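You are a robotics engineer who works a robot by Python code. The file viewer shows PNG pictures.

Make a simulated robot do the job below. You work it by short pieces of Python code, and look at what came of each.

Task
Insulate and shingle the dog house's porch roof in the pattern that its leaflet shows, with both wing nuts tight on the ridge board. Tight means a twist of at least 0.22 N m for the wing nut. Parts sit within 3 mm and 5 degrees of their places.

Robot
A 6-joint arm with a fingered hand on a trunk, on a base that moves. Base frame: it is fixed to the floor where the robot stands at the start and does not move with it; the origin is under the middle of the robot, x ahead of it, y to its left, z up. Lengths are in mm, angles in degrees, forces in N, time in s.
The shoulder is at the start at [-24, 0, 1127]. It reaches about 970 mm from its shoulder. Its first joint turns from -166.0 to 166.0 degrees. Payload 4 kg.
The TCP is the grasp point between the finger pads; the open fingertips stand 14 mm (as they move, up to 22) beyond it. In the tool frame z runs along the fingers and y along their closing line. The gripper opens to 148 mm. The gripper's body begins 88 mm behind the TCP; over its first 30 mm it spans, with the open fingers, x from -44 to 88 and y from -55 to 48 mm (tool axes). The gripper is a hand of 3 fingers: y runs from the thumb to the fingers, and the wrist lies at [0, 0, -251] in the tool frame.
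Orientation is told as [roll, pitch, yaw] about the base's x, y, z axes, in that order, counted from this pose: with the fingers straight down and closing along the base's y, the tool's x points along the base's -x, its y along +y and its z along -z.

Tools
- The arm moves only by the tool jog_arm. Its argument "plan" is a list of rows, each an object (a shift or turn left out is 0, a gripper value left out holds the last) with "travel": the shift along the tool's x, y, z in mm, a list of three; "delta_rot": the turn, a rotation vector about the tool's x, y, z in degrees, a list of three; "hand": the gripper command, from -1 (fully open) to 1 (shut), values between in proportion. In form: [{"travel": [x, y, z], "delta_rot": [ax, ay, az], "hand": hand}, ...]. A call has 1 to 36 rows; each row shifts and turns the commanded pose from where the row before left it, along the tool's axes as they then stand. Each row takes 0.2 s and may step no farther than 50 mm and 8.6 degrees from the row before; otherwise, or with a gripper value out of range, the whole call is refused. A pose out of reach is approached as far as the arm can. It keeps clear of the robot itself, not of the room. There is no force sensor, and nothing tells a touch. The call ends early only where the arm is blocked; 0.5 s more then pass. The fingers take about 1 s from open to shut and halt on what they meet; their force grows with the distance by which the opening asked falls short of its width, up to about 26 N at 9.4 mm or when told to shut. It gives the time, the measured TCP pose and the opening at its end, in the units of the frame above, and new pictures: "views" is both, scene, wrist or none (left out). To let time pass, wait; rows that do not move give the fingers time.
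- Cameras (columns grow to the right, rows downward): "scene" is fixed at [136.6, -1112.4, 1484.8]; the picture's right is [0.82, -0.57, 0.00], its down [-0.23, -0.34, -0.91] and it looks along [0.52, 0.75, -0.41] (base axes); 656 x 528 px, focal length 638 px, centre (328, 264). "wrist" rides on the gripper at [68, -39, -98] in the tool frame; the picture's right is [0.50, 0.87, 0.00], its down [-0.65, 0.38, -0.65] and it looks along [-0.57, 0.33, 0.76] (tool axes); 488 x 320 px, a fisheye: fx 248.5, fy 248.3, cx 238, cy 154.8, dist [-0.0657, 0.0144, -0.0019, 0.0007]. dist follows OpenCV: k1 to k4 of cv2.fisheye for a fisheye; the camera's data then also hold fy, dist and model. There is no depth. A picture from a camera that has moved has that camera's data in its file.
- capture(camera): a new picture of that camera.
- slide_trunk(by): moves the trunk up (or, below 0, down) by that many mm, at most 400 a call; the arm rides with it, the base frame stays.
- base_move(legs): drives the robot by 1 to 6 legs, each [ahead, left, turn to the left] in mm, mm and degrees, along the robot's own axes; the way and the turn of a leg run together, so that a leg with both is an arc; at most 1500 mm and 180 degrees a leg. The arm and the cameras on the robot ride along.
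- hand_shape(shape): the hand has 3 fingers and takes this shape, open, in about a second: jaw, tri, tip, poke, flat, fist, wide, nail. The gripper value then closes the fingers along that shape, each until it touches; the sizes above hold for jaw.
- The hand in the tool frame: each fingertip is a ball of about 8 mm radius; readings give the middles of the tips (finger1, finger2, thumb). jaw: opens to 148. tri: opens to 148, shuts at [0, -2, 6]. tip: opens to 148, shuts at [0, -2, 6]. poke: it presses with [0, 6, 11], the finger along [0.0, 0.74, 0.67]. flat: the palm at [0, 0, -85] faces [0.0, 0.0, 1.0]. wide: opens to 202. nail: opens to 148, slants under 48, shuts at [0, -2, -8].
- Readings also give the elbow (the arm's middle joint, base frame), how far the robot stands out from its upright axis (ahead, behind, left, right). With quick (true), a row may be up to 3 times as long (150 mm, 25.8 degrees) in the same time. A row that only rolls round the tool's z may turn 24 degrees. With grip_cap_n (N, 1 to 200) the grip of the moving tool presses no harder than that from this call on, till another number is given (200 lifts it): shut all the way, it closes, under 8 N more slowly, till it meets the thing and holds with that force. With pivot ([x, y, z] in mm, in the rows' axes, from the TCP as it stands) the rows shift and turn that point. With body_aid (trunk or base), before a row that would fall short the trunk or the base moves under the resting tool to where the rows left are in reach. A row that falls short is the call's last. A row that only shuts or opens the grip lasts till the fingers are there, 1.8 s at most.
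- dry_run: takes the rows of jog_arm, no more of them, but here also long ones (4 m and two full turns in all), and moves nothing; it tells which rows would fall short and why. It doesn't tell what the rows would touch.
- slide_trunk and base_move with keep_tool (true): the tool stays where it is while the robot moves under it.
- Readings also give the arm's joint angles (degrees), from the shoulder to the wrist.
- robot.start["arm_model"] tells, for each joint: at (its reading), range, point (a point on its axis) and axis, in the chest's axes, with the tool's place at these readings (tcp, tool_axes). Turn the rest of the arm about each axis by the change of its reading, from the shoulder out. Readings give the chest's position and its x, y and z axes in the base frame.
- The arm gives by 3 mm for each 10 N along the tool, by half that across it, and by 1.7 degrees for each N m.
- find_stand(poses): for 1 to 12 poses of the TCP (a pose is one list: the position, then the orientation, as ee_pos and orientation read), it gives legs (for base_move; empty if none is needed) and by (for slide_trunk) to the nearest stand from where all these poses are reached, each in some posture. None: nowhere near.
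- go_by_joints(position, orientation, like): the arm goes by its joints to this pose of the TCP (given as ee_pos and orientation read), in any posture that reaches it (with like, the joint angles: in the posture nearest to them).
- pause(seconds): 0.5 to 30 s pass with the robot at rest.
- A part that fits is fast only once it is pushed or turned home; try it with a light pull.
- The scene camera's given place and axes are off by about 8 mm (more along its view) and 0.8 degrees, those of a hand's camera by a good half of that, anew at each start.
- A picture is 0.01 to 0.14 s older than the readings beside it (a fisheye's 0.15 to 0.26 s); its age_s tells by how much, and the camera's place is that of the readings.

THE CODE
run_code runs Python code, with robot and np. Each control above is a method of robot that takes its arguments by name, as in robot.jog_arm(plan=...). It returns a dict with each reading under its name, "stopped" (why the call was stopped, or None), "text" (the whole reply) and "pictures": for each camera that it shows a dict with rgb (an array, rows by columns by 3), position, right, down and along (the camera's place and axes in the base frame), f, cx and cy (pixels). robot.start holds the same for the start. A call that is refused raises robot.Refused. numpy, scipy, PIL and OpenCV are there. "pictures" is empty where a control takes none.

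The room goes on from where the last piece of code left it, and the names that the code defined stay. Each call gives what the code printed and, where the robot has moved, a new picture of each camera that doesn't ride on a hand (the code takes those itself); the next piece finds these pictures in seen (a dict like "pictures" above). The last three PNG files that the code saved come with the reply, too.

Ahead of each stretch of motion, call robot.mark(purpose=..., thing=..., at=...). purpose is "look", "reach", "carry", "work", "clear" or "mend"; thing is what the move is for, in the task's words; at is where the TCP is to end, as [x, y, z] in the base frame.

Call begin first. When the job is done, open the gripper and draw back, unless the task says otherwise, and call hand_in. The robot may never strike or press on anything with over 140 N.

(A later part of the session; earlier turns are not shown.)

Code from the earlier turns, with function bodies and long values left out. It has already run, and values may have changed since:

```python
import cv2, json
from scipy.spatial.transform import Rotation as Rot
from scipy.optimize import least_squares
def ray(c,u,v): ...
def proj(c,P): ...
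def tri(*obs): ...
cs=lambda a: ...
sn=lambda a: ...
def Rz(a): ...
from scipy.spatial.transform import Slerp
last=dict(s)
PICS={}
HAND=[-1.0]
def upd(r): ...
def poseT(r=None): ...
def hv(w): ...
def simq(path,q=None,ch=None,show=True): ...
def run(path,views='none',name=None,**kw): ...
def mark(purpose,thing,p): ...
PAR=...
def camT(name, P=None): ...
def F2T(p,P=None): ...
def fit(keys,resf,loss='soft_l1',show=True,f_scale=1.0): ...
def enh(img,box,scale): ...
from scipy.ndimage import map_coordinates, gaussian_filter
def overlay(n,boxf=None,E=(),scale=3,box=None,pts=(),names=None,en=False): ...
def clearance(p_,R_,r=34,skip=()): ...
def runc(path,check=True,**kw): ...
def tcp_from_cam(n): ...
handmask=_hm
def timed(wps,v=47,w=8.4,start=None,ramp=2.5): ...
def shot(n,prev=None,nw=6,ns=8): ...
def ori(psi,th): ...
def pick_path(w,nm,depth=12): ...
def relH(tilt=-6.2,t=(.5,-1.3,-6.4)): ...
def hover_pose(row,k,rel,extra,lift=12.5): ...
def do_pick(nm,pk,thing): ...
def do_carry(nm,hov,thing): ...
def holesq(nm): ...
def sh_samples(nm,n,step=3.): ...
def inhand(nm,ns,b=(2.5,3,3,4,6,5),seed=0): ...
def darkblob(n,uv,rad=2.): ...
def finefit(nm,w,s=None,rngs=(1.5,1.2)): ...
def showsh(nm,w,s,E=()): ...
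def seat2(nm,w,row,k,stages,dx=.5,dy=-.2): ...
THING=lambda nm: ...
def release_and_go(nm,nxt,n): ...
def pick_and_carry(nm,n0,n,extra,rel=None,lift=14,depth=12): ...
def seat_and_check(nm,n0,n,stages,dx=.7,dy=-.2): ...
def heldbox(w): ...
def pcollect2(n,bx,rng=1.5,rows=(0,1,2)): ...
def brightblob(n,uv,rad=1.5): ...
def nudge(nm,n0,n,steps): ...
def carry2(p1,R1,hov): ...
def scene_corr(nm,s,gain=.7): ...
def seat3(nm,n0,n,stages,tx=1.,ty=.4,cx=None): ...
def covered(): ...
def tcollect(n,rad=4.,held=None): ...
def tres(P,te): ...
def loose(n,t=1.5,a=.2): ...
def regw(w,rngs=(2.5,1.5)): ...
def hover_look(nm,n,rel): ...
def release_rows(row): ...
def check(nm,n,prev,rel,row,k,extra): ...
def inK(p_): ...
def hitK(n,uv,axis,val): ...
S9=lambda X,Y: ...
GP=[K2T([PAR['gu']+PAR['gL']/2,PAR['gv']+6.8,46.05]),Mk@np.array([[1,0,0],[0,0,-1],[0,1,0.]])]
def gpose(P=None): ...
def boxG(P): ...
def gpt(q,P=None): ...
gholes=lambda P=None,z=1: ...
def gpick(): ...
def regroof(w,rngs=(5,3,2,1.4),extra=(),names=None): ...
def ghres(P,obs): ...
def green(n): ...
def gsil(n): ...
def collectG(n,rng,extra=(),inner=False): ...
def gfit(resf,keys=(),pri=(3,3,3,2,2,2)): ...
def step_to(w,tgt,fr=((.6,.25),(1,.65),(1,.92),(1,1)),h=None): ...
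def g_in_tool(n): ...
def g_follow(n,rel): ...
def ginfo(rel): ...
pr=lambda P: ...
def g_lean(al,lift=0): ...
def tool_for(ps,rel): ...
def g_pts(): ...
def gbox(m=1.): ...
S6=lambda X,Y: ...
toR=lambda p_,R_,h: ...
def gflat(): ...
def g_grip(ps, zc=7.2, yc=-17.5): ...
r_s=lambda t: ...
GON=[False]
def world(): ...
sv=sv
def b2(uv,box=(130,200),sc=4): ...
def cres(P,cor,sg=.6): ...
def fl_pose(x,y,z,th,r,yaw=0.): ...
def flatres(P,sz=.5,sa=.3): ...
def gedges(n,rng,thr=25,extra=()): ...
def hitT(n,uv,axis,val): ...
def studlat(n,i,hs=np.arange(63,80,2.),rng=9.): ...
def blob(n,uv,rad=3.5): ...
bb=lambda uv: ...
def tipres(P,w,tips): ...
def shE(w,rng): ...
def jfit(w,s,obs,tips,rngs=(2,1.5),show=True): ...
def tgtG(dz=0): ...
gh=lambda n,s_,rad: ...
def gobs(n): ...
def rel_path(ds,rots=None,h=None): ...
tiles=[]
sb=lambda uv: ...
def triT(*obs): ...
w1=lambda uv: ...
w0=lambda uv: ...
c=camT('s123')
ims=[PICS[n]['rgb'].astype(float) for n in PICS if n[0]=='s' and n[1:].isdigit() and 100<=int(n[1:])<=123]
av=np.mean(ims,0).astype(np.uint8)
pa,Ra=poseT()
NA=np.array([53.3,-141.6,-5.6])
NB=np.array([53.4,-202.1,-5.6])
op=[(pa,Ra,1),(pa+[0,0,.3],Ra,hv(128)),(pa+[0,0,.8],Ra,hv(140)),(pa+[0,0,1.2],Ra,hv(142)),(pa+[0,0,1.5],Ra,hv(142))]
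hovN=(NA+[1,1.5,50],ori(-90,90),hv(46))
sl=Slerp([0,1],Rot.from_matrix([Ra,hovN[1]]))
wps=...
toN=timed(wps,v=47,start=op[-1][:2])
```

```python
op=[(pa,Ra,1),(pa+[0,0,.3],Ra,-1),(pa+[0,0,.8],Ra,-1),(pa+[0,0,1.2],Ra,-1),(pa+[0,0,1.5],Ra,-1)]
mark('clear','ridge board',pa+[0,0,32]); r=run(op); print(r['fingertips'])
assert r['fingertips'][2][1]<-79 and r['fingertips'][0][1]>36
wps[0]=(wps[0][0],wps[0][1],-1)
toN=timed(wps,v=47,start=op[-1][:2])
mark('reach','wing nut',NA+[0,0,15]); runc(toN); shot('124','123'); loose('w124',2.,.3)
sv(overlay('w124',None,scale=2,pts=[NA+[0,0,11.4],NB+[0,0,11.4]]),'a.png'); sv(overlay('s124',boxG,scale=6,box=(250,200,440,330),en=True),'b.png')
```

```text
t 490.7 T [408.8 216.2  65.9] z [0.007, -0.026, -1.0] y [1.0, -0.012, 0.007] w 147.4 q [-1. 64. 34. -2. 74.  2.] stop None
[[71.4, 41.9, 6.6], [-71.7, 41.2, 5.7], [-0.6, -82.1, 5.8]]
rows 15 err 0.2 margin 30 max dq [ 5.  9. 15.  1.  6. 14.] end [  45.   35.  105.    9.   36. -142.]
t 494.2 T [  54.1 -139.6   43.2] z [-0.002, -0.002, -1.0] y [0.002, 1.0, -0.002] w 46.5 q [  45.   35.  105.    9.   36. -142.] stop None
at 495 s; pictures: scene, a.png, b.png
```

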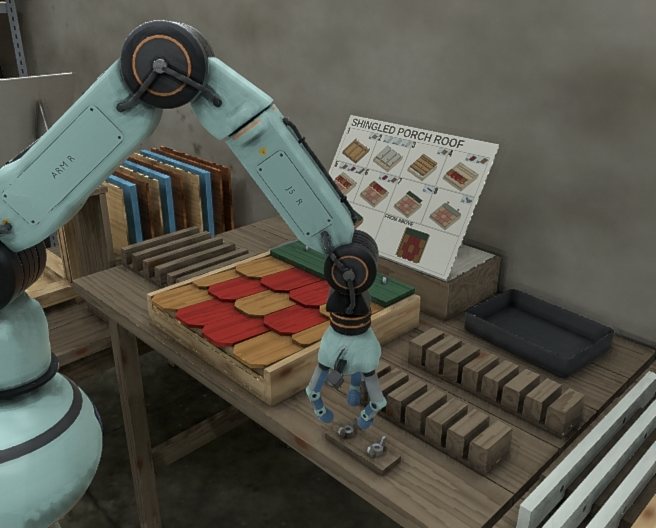

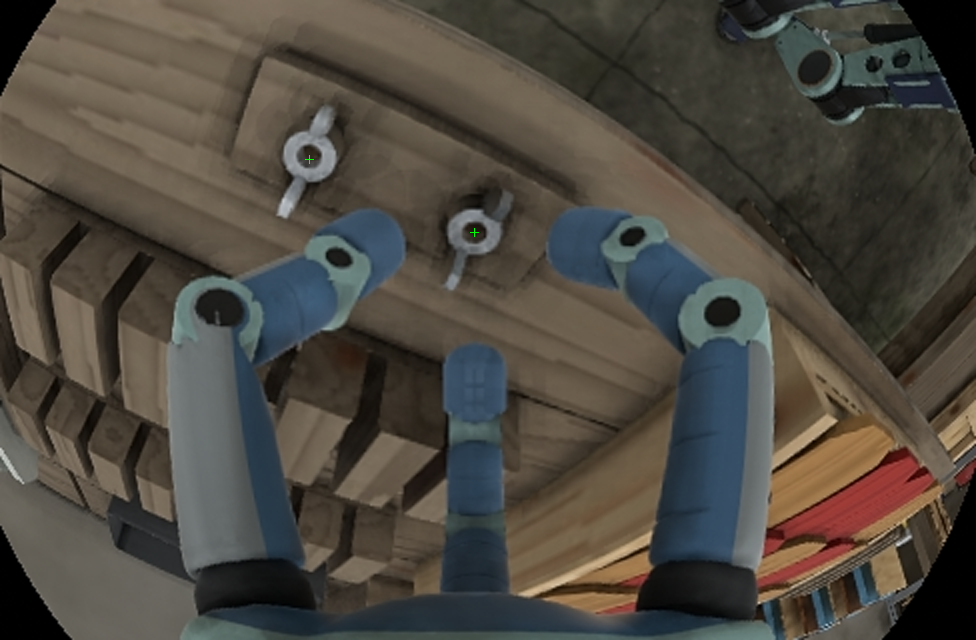

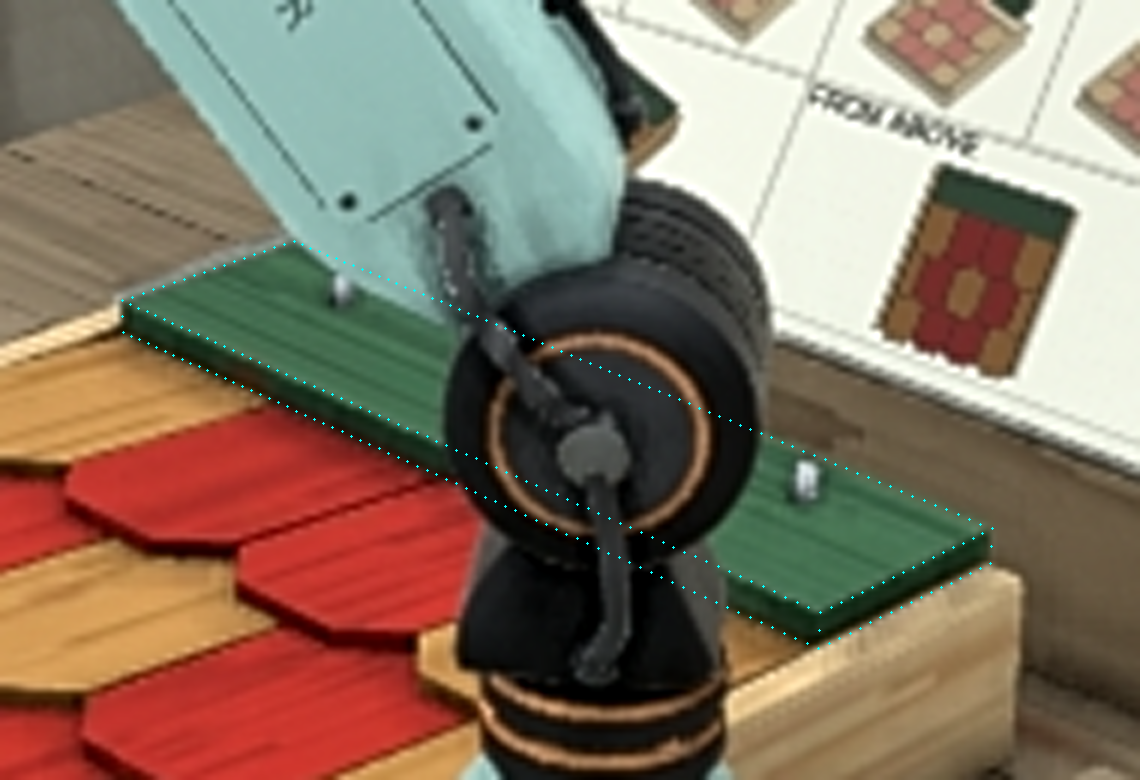

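```python
sv(np.hstack([enh(PICS['w124']['rgb'],(128,45,184,115),10),enh(PICS['w124']['rgb'],(210,82,266,152),10)]),'a.png')
sv(np.vstack([np.hstack([enh(PICS[n]['rgb'],(365,265,425,315),9),enh(PICS[n]['rgb'],(262,232,322,282),9)]) for n in('s123','s124')]),'b.png')
print(camT('w124')['position'],tcp_from_cam('w124'))
```

```text
[ -27.1 -186.2  146.3] (array([  51.5, -141.4,   45.1]), array([[-1.,  0.,  0.],
       [ 0.,  1.,  0.],
       [-0.,  0., -1.]]))
at 495 s; pictures: a.png, b.png
```

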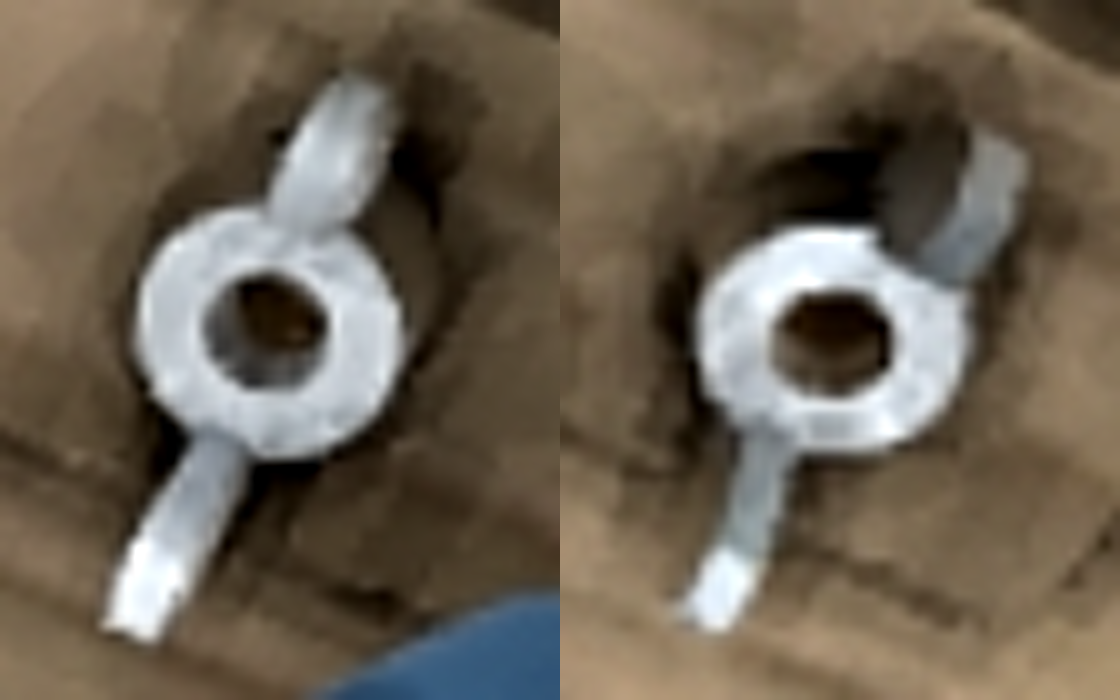

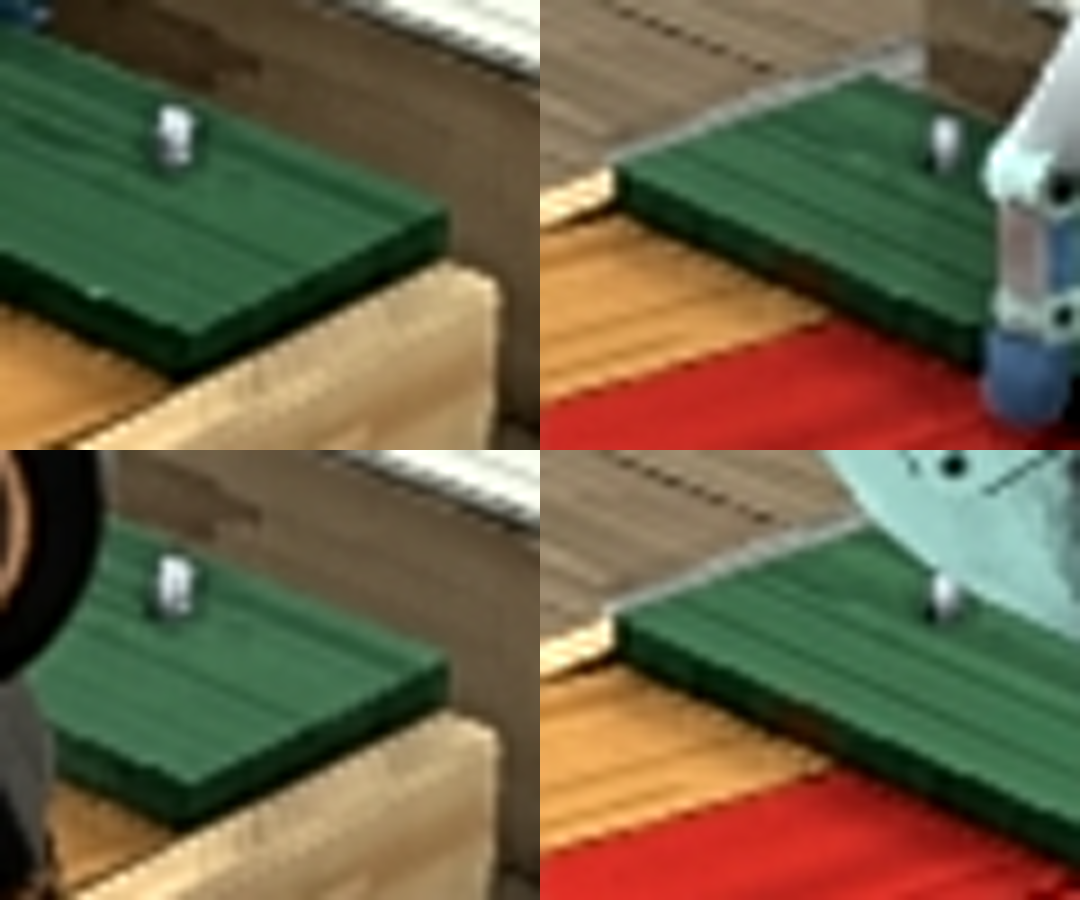

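```python
def ringpts(n,cen,R_,rad,rng,sign,angs=np.arange(0,360,10.)):
    c=camT(n); im=c['rgb'].astype(float); B=im[...,2]; out=[]; s=np.arange(-rng,rng+.01,.05)
    for a in angs:
        e=R_@[cs(a),sn(a),0]; uv=proj(c,cen+(rad+s)[:,None]*e); pr=map_coordinates(gaussian_filter(B,.5),[uv[:,1],uv[:,0]],order=3); g=np.gradient(pr,s)*sign; k=g.argmax()
        if 0<k<len(s)-1 and g[k]>12 and not handmask(n)[int(uv[k,1]),int(uv[k,0])]*0: out.append((uv[k],g[k]))
    return np.array([o[0] for o in out])
def planehit(n,uv,p0,nz=(0,0,1.)):
    c=camT(n); o=[ray(c,*q) for q in np.atleast_2d(uv)]; return np.array([a+d*((p0-a)@np.array(nz))/(d@np.array(nz)) for a,d in o])
def circfit(P):
    o=least_squares(lambda x_:np.hypot(P[:,0]-x_[0],P[:,1]-x_[1])-x_[2],[*P[:,:2].mean(0),5],loss='cauchy',f_scale=.15); return o.x
res={}
for nm,uv0,box in(('B',(267,331),(128,45)),('A',(833-560,343),(210,82))):
    cen=planehit('w124',b2(uv0,box,10),np.array([0,0,6.]))[0]
    for it in range(2):
        fi=circfit(planehit('w124',ringpts('w124',cen,np.eye(3),4.2,1.3,1),cen)); fo=circfit(planehit('w124',ringpts('w124',cen,np.eye(3),8.8,1.5,-1),cen)); cen[:2]=(fi[:2]+fo[:2])/2
    print(nm,fi.round(2),fo.round(2)); res[nm]=cen.copy()
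    uvw=proj(camT('w124'),cen)[0]; print('tri',triT(('s123',sb((328,241)) if nm=='A' else sb((620,424))),('w124',uvw)))
# wing tips
for nm,box,pts in(('B',(128,45),[(362,75),(132,635)]),('A',(210,82),[(1000-560,140),(706-560,625)])):
    for h_ in(10,14): 
        P=planehit('w124',[b2(q,box,10) for q in pts],np.array([0,0,h_])); print(nm,h_,(P-res[nm]).round(1).tolist())
```

```text
B [  52.4 -202.6    4.3] [  52.5 -202.5    9.2]
tri (array([  52.4, -202.6,    6.7]), [0.3, 0.3])
A [  53.2 -141.5    4.3] [  53.1 -141.6    9.2]
tri (array([  53.2, -141.6,    6. ]), [0.1, 0.1])
B 10 [[-21.0, -0.3, 4.0], [23.4, -0.8, 4.0]]
B 14 [[-22.7, 0.2, 8.0], [20.4, -0.3, 8.0]]
A 10 [[-20.9, 0.2, 4.0], [23.0, 2.8, 4.0]]
A 14 [[-22.6, -1.1, 8.0], [20.0, 1.4, 8.0]]
at 495 s; pictures: none, as the robot has not moved
```

```python
sv(np.hstack([enh(PICS['w124']['rgb'],(105,15,185,105),7),enh(PICS['w124']['rgb'],(215,70,305,160),7)]),'a.png')
for a,b in[((675,655),(266,57)),((858,515),(232,157))]: print(triT(('s123',sb(a)),('w124',b2(b,(0,0),2))))
def nutwire(c0,ang,H=11.4,R_=None):
    R_=Rz(ang) if R_ is None else R_; a=np.radians(np.arange(0,360,10)); ring=lambda r_,z_:np.c_[r_*np.cos(a),r_*np.sin(a),np.full(len(a),z_)]
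    return c0+np.r_[ring(9.2,0),ring(4.3,0),ring(9.2,-H)]@R_.T
def dots(n,P3,box,scale,en=True):
    im=np.ascontiguousarray(enh(PICS[n]['rgb'],box,scale) if en else cv2.resize(PICS[n]['rgb'][box[1]:box[3],box[0]:box[2]],None,fx=scale,fy=scale,interpolation=cv2.INTER_CUBIC))
    for q in ((proj(camT(n),np.array(P3))-box[:2])+.5)*scale-.5: cv2.circle(im,(int(round(q[0])),int(round(q[1]))),1,(0,255,255),-1)
    return im
NAt=np.array([53.2,-141.6,6.]); NBt=np.array([52.4,-202.6,6.1])
sv(np.hstack([dots('w124',nutwire(NAt,3.3),(210,82,266,152),10),dots('s123',nutwire(NAt,3.3),(334,412,362,447),20)]),'b.png')
```

```text
(array([  31. , -232. ,   -5.8]), [0.6, 0.6])
(array([  72.8, -232.4,   -5.7]), [1.1, 1.1])
at 495 s; pictures: a.png, b.png
```

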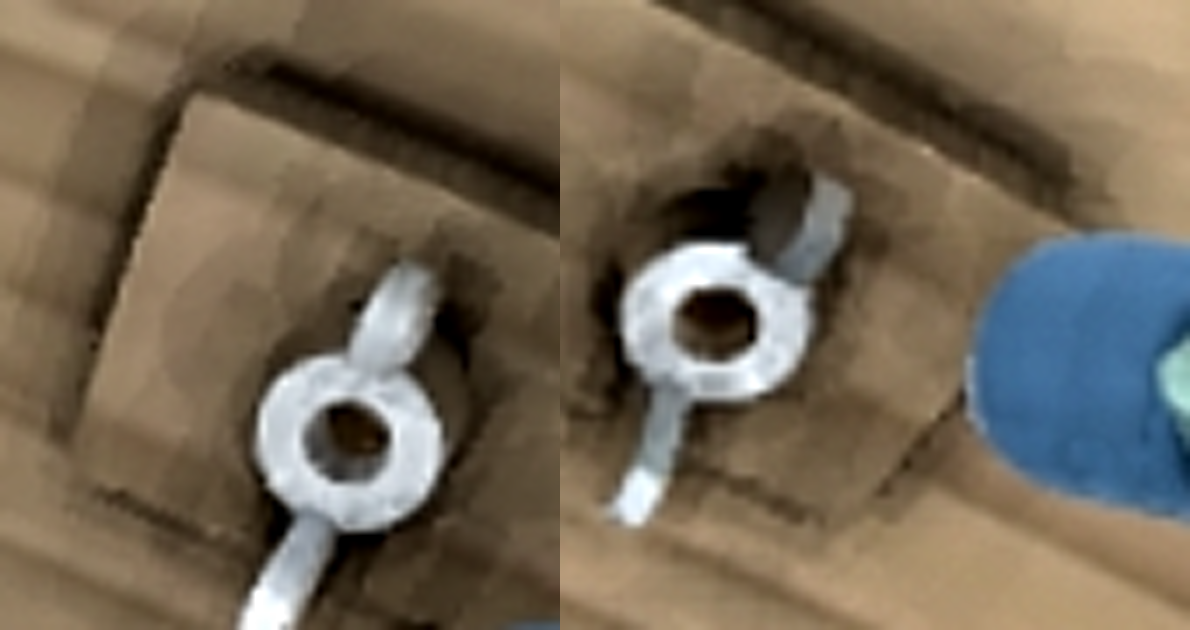

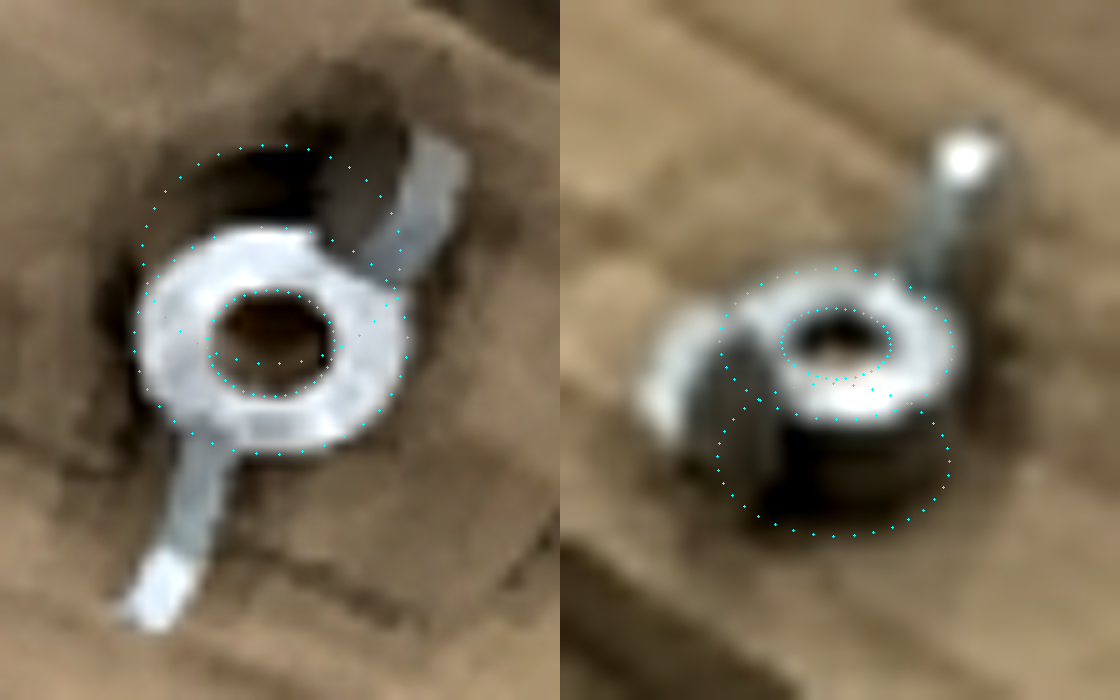

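```python
def ballsil(n,cen,rad=8.):
    o=camT(n)['position']; d=cen-o; L=np.linalg.norm(d); d/=L; a=np.cross(d,[0,0,1.]); a/=np.linalg.norm(a); b=np.cross(d,a); t=np.radians(np.arange(0,360,10)); k=np.sqrt(1-(rad/L)**2)
    return cen-d*rad**2/L+rad*k*(np.outer(np.cos(t),a)+np.outer(np.sin(t),b))
print(last['fingertips']); pc,Rc=tcp_from_cam('w124'); r_0=8+37*(1-HAND[0]); tn=np.array([[r_0*cs(a),r_0*sn(a),6] for a in(30,150,270)]); print(tn)
P3=np.concatenate([ballsil('w124',pc+Rc@t_) for t_ in tn])
sv(dots('w124',P3,(160,90,320,220),7),'a.png')
```

```text
[[27.2, 15.8, 7.0], [-27.1, 14.9, 6.0], [0.3, -31.1, 6.6]]
[[ 26.8  15.5   6. ]
 [-26.8  15.5   6. ]
 [ -0.  -31.    6. ]]
at 495 s; pictures: a.png
```

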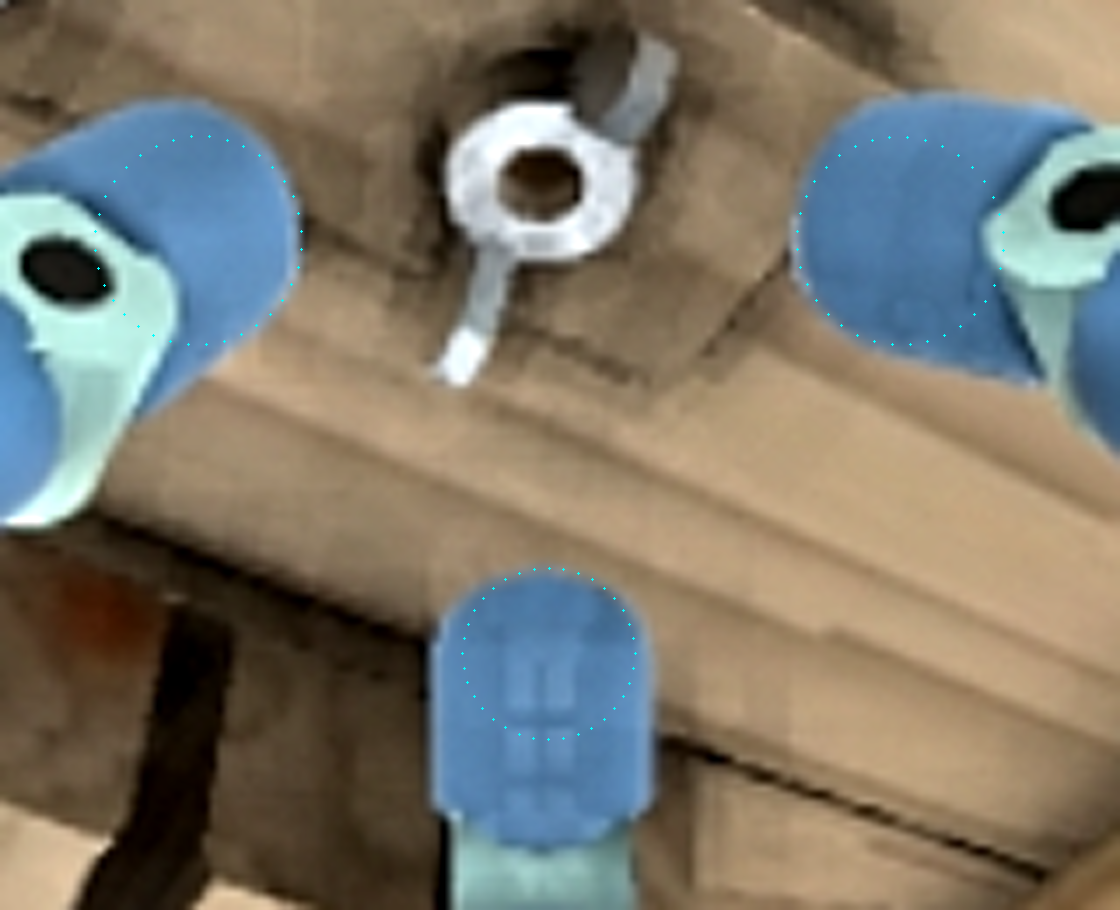

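```python
tg=(NAt+[0,0,4.6],ori(-90+3.3,90))
p_=step_to('w124',tg,fr=((.7,.15),(1,.5),(1,.85),(1,1))); print([a[0].round(1) for a in p_]); runc(p_); shot('125','124'); loose('w125',2.,.3)
def nutfit(n,cen,R_=np.eye(3),angs=np.arange(0,360,10.)):
    cen=cen.copy()
    for it in range(3):
        fi=circfit(planehit(n,ringpts(n,cen,R_,4.3,1.5 if it==0 else .8,1,angs),cen)); cen[:2]=fi[:2]
    fo=circfit(planehit(n,ringpts(n,cen,R_,9.2,1.0,-1,angs),cen)); return cen,fi,fo
for nm,c0 in(('A',NAt),('B',NBt)):
    try: print(nm,[a.round(2) for a in nutfit('w125',c0)])
    except Exception as e: print(e)
print(tcp_from_cam('w125')[0])
sv(dots('w125',np.r_[nutwire(NAt,3.3),nutwire(NBt,0)],(90,50,320,220),5),'a.png'); sv(enh(PICS['s125']['rgb'],(305,385,405,475),10),'b.png')
```

```text
[array([  54.1, -139.4,   43.2]), array([  55.3, -139.5,   38. ]), array([  55.8, -139.5,   26. ]), array([  55.8, -139.5,   13.9]), array([  55.8, -139.5,    8.7])]
rows 4 err 0.1 margin 28 max dq [0. 1. 0. 1. 1. 2.] end [  44.   39.  104.    8.   32. -144.]
t 495.8 T [  57.4 -139.4   11.6] z [-0.008, -0.007, -1.0] y [-0.059, 0.998, -0.007] w 46.3 q [  44.   39.  104.    9.   32. -144.] stop None
A [array([  54.2, -141.6,    6. ]), array([  54.2, -141.6,    4.4]), array([  54.2, -141.7,    9.4])]
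B [array([  53.3, -203.7,    6.1]), array([  53.3, -203.7,    4.4]), array([  53.2, -203.6,    9.3])]
[  53.8 -142.6   13.2]
at 496 s; pictures: scene, a.png, b.png
```

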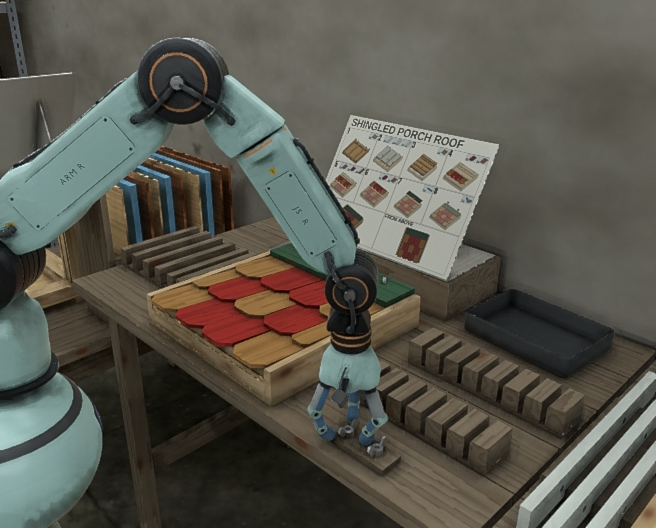

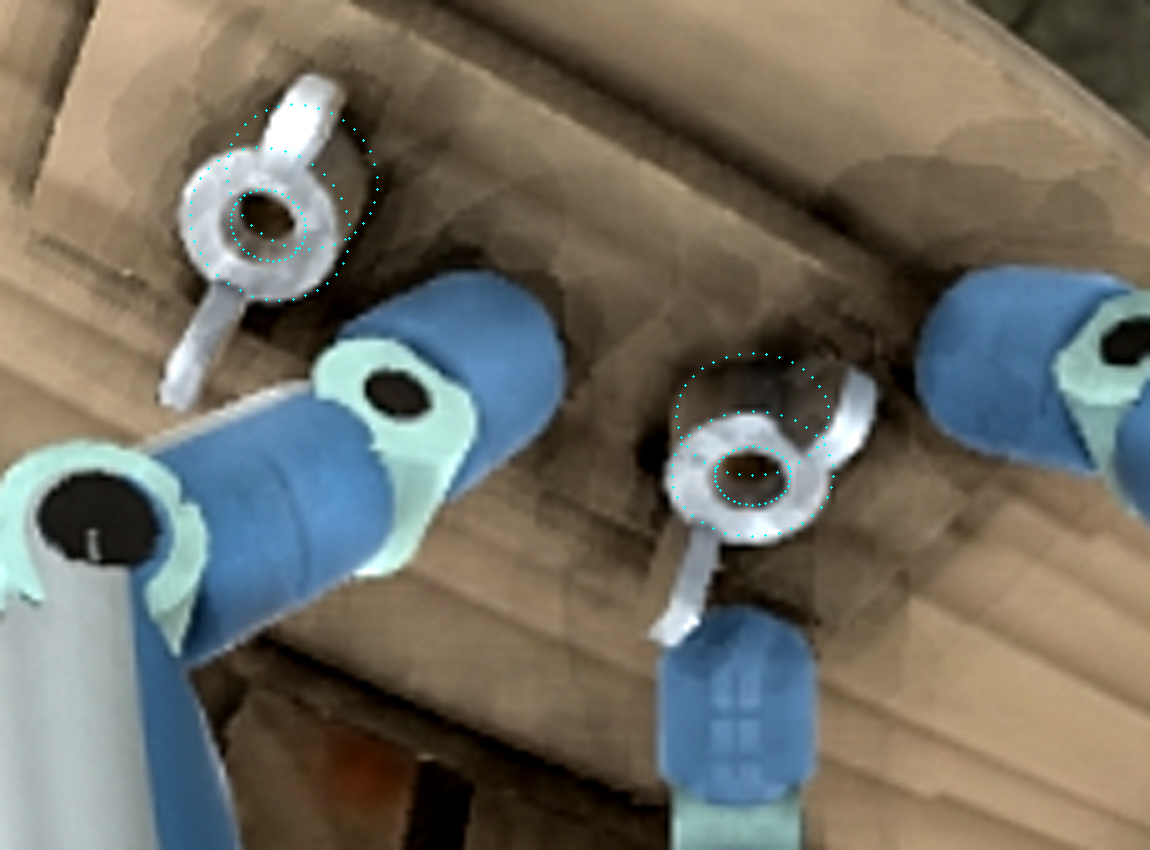

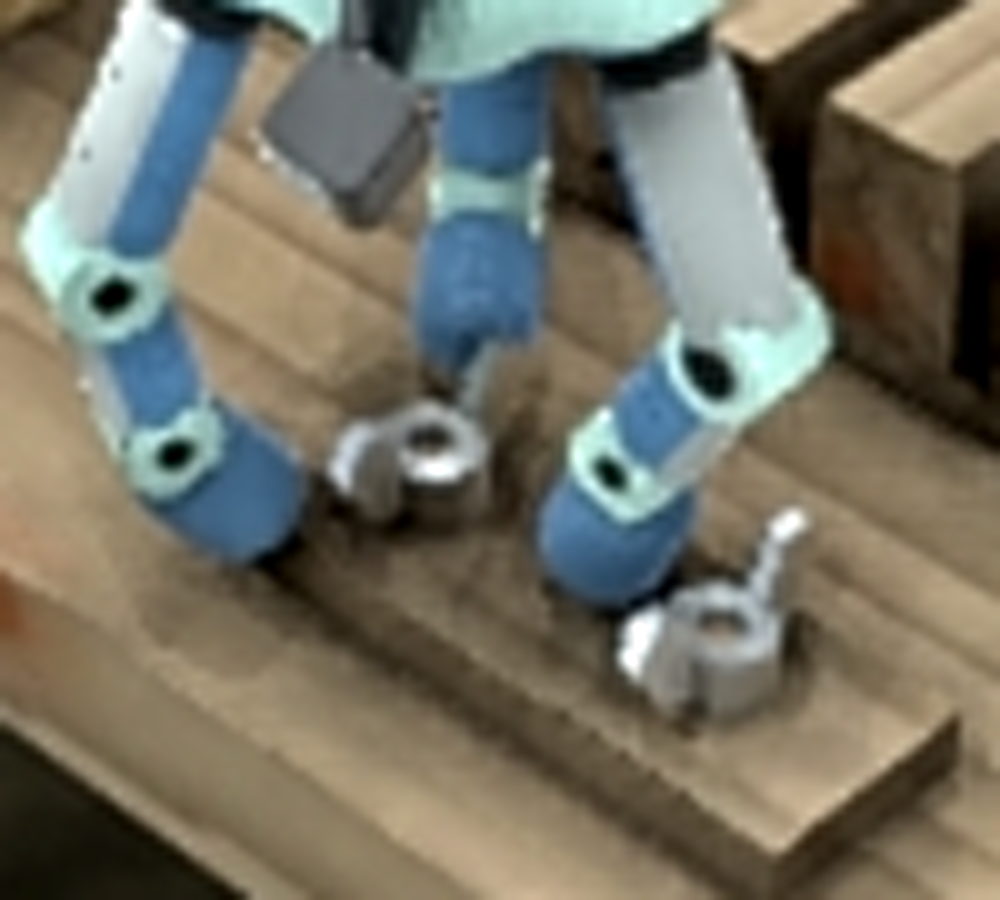

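```python
def ringres(P,n,pts,cen,rad,nz=np.array([0,0,1.])):
    c=camT(n,P); o=c['position']; D=np.array([ray(c,*q)[1] for q in pts]); X=o+D*(((cen-o)@nz)/(D@nz))[:,None]; return (np.linalg.norm(X-cen,axis=1)-rad)/.1/np.sqrt(len(pts)/6)
def regnuts(n,cens):
    R_=[]
    for c0 in cens:
        cen,fi,fo=nutfit(n,c0); R_+=[(ringpts(n,cen,np.eye(3),4.3,.8,1),c0,4.3),(ringpts(n,cen,np.eye(3),9.2,1.,-1),c0,9.2)]
    wk=[n+'_'+x_ for x_ in 'xyzabc']; loose(n,3.,.25); fit(wk,lambda P:np.concatenate([ringres(P,n,*a) for a in R_]),show=False); print([round(PAR[k],2) for k in wk],tcp_from_cam(n)[0].round(2),tcp_from_cam(n)[1][:,2].round(4))
regnuts('w124',[NAt,NBt]); regnuts('w125',[NAt,NBt])
sv(dots('w125',np.r_[nutwire(NAt,3.3),nutwire(NBt,0)],(90,50,320,220),5),'a.png')
```

```text
[-1.56, -2.61, 2.57, 0.21, 0.05, -0.33] [  52.1 -141.3   45.1] [-0.  0. -1.]
[-1.83, -1.83, 0.7, 0.02, -0.09, -0.41] [  54.1 -141.7   11.3] [-0. -0. -1.]
at 496 s; pictures: a.png
```

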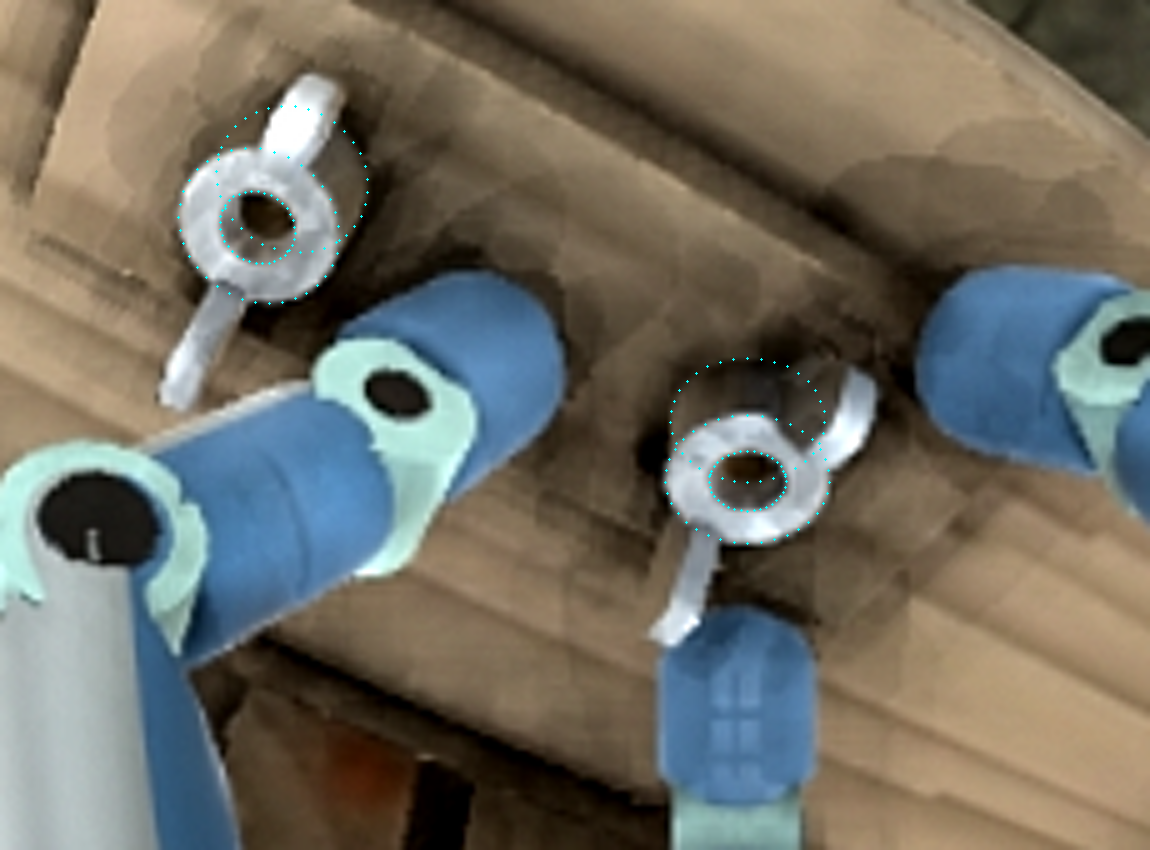

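```python
pa,Ra=poseT()
run([(pa,Ra,HAND[0]),(pa+[-.9,.1,-1.2],Ra,hv(36)),(pa+[-.9,.1,-1.2],Ra,1)],grip_cap_n=10); print(last['fingertips'])
for i in range(2): r=upd(robot.pause(seconds=.6)); print(r['fingertips'])
shot('126','125'); 
sv(dots('w126',np.r_[nutwire(NAt,3.3),nutwire(NBt,0)],(90,50,320,220),5),'a.png'); sv(enh(PICS['s126']['rgb'],(305,385,405,475),10),'b.png')
```

```text
t 497.1 T [  54.3 -137.5    9.3] z [-0.01, -0.006, -1.0] y [-0.061, 0.998, -0.005] w 40.6 q [  44.   39.  104.    9.   32. -145.] stop None
[[25.1, 11.9, 5.3], [-25.1, 10.6, 5.0], [0.0, -19.0, 1.5]]
[[25.1, 11.9, 5.3], [-25.1, 10.6, 5.0], [0.0, -19.0, 1.5]]
[[25.1, 11.9, 5.3], [-25.1, 10.6, 5.0], [0.0, -19.0, 1.5]]
at 510 s; pictures: scene, a.png, b.png
```

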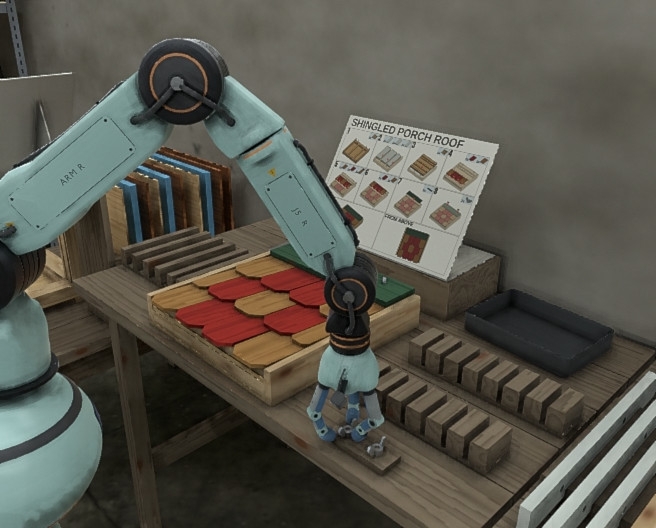

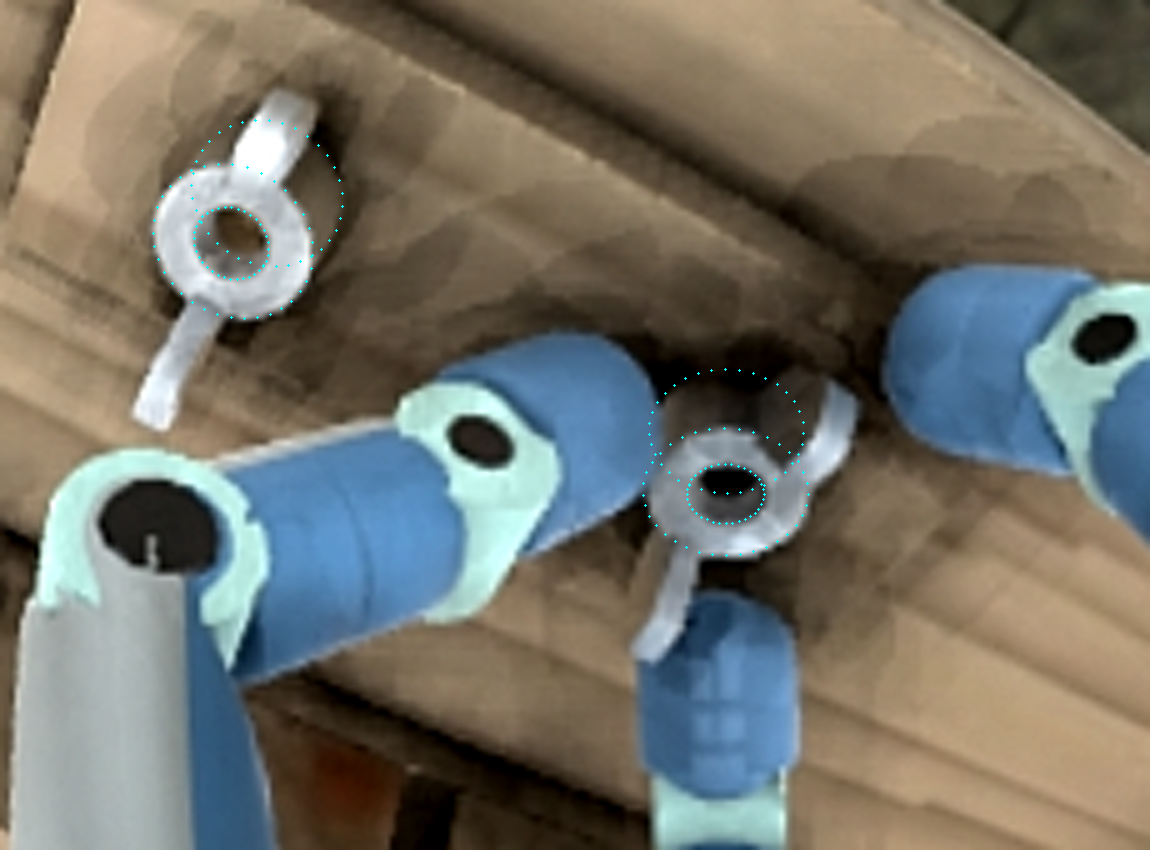

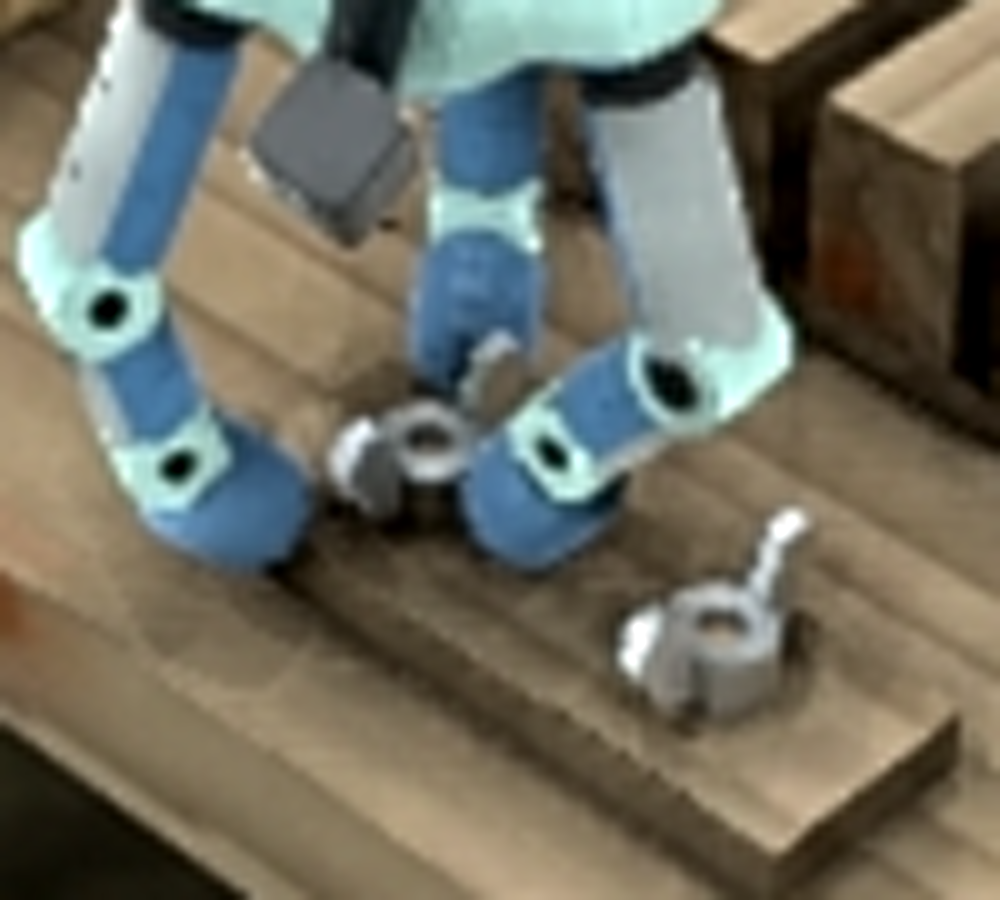

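```python
PICS['sav']=dict(PICS['s123']); PICS['sav']['rgb']=av
# shift between the two hubs in the averaged scene picture, by correlation of the ring
def ringtmpl(n,cen,H=1.):
    c=camT(n); im=gaussian_filter(c['rgb'][...,2].astype(float),.3); a=np.radians(np.arange(0,360,10)); 
    def sc(x_):
        v=0
        for r_,w_ in((0,-.5),(2,-.8),(6.7,1.3)):
            uv=proj(c,cen+[x_[0],x_[1],0]+np.c_[r_*np.cos(a),r_*np.sin(a),0*a]); v+=w_*map_coordinates(im,[uv[:,1],uv[:,0]],order=3).mean()
        return -v
    from scipy.optimize import minimize
    return cen+[*minimize(sc,[0,0],method='Nelder-Mead',options=dict(initial_simplex=[[0,0],[1,0],[0,1]],xatol=.01)).x,0]
for h_ in(6,10):
    a=ringtmpl('sav',hitT('sav',sb((328,241)),2,h_)); b=ringtmpl('sav',hitT('sav',sb((620,424)),2,h_)); print(a.round(2),b.round(2),(a-b).round(2))
regnuts('w126',[NAt,NBt])
pc,Rc=tcp_from_cam('w126'); tp=pc+np.array(last['fingertips'])@Rc.T; print(tp.round(1))
P3=np.concatenate([ballsil('s126',t_) for t_ in tp]); P4=np.concatenate([ballsil('w126',t_) for t_ in tp])
sv(dots('s126',np.r_[P3,nutwire(NAt,3)],(310,405,380,455),16),'a.png'); sv(dots('w126',P4,(160,90,320,220),7),'b.png')
```

```text
[  54.3 -141.7    6. ] [  54.2 -202.6    6. ] [ 0.1 60.9  0. ]
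[  50.6 -145.    10. ] [  50.5 -205.5   10. ] [ 0.1 60.5  0. ]
[-1.4, -1.95, 0.02, 0.0, -0.21, -0.45] [  52.7 -140.1    9.2] [-0. -0. -1.]
[[  27.  -129.5    3.9]
 [  77.2 -128.2    4. ]
 [  53.7 -159.1    7.8]]
at 510 s; pictures: a.png, b.png
```

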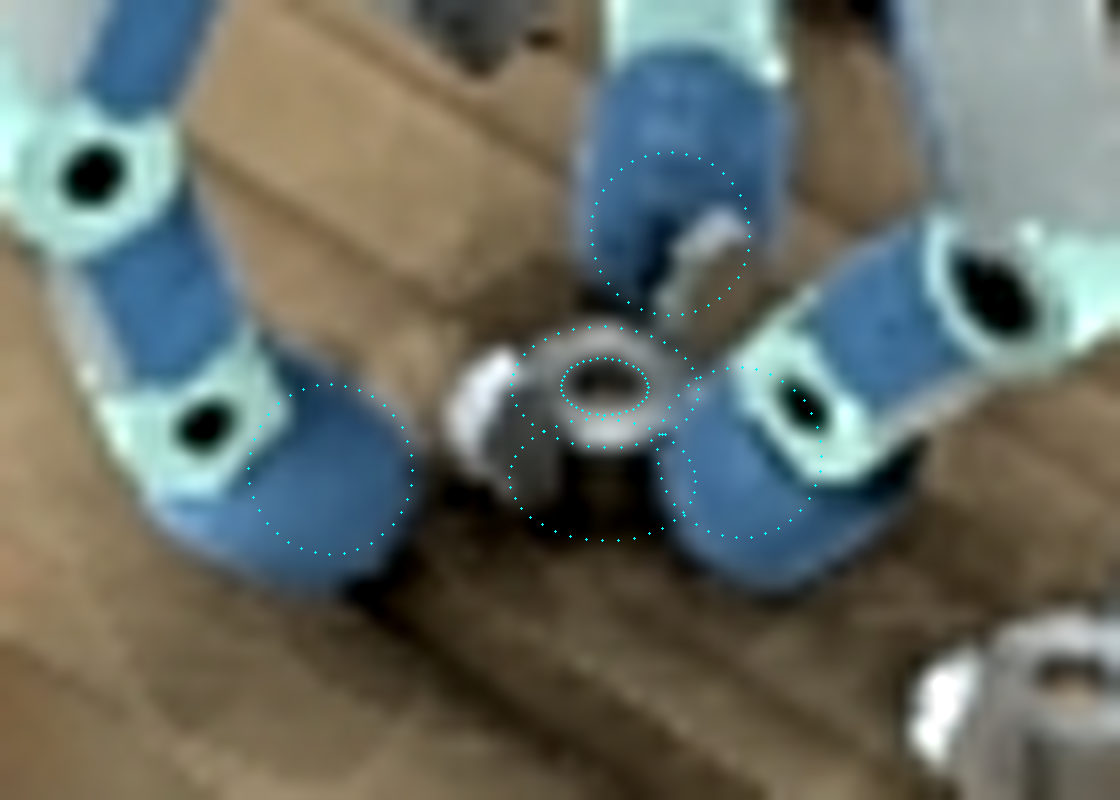

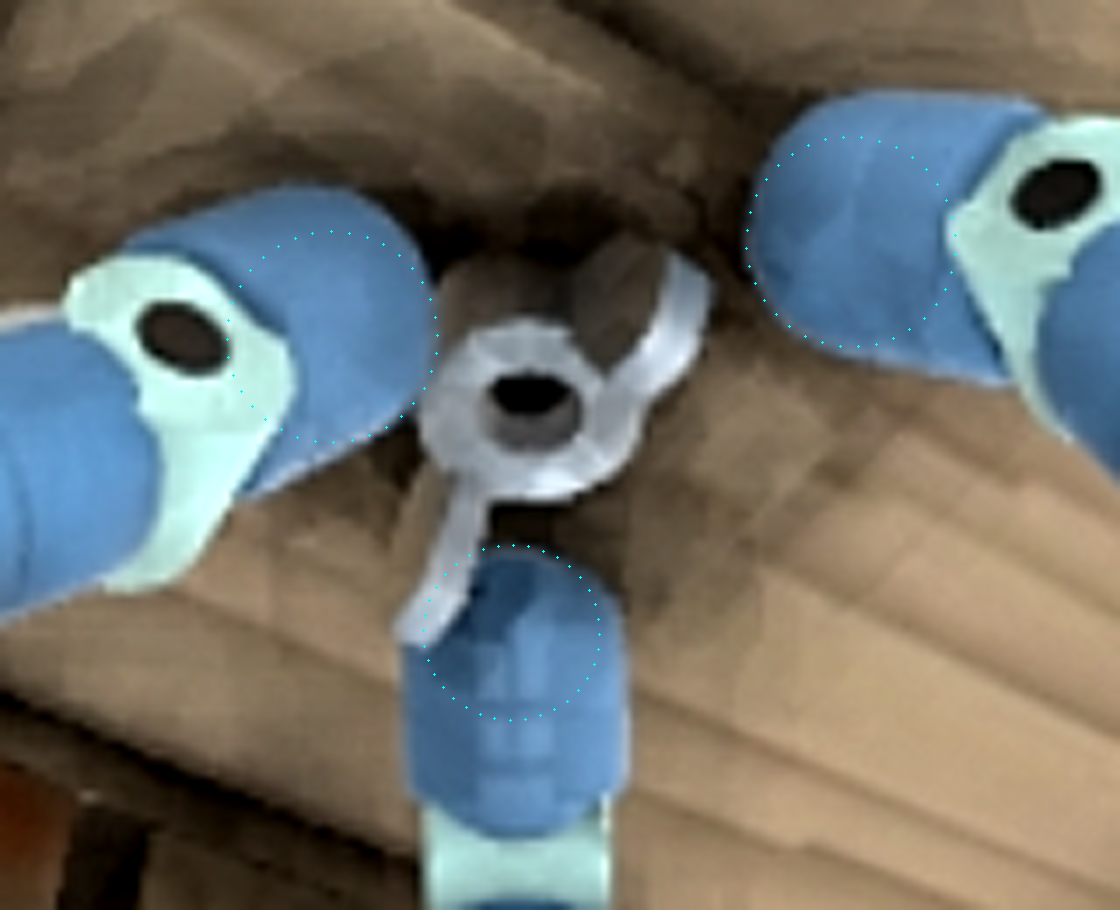

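```python
pa,Ra=poseT(); mark('mend','wing nut',pa+[0,0,3])
run([(pa,Ra,1),(pa+[0,0,1],Ra,hv(46)),(pa+[0,0,3.0],Ra,hv(46)),(pa+[0,0,3.1],Ra,hv(40)),(pa+[0,0,3.1],Ra,hv(30)),(pa+[0,0,3.1],Ra,1)],grip_cap_n=10); print(last['fingertips'])
for i in range(2): r=upd(robot.pause(seconds=.6)); print(r['fingertips'])
shot('127','126',nw=3,ns=3); 
sv(enh(PICS['w127']['rgb'],(160,90,320,220),7),'a.png'); sv(enh(PICS['s127']['rgb'],(310,405,380,455),16),'b.png')
```

```text
t 521.9 T [  54.6 -138.5   11.8] z [-0.01, -0.006, -1.0] y [-0.061, 0.998, -0.005] w 34.8 q [  44.   38.  104.    9.   32. -145.] stop None
[[24.5, 12.2, 5.8], [-25.1, 12.1, 6.0], [0.4, -17.5, 2.5]]
[[24.5, 12.2, 5.8], [-25.1, 12.1, 6.0], [0.4, -17.5, 2.5]]
[[24.5, 12.2, 5.8], [-25.1, 12.1, 6.0], [0.4, -17.5, 2.5]]
at 530 s; pictures: scene, a.png, b.png
```

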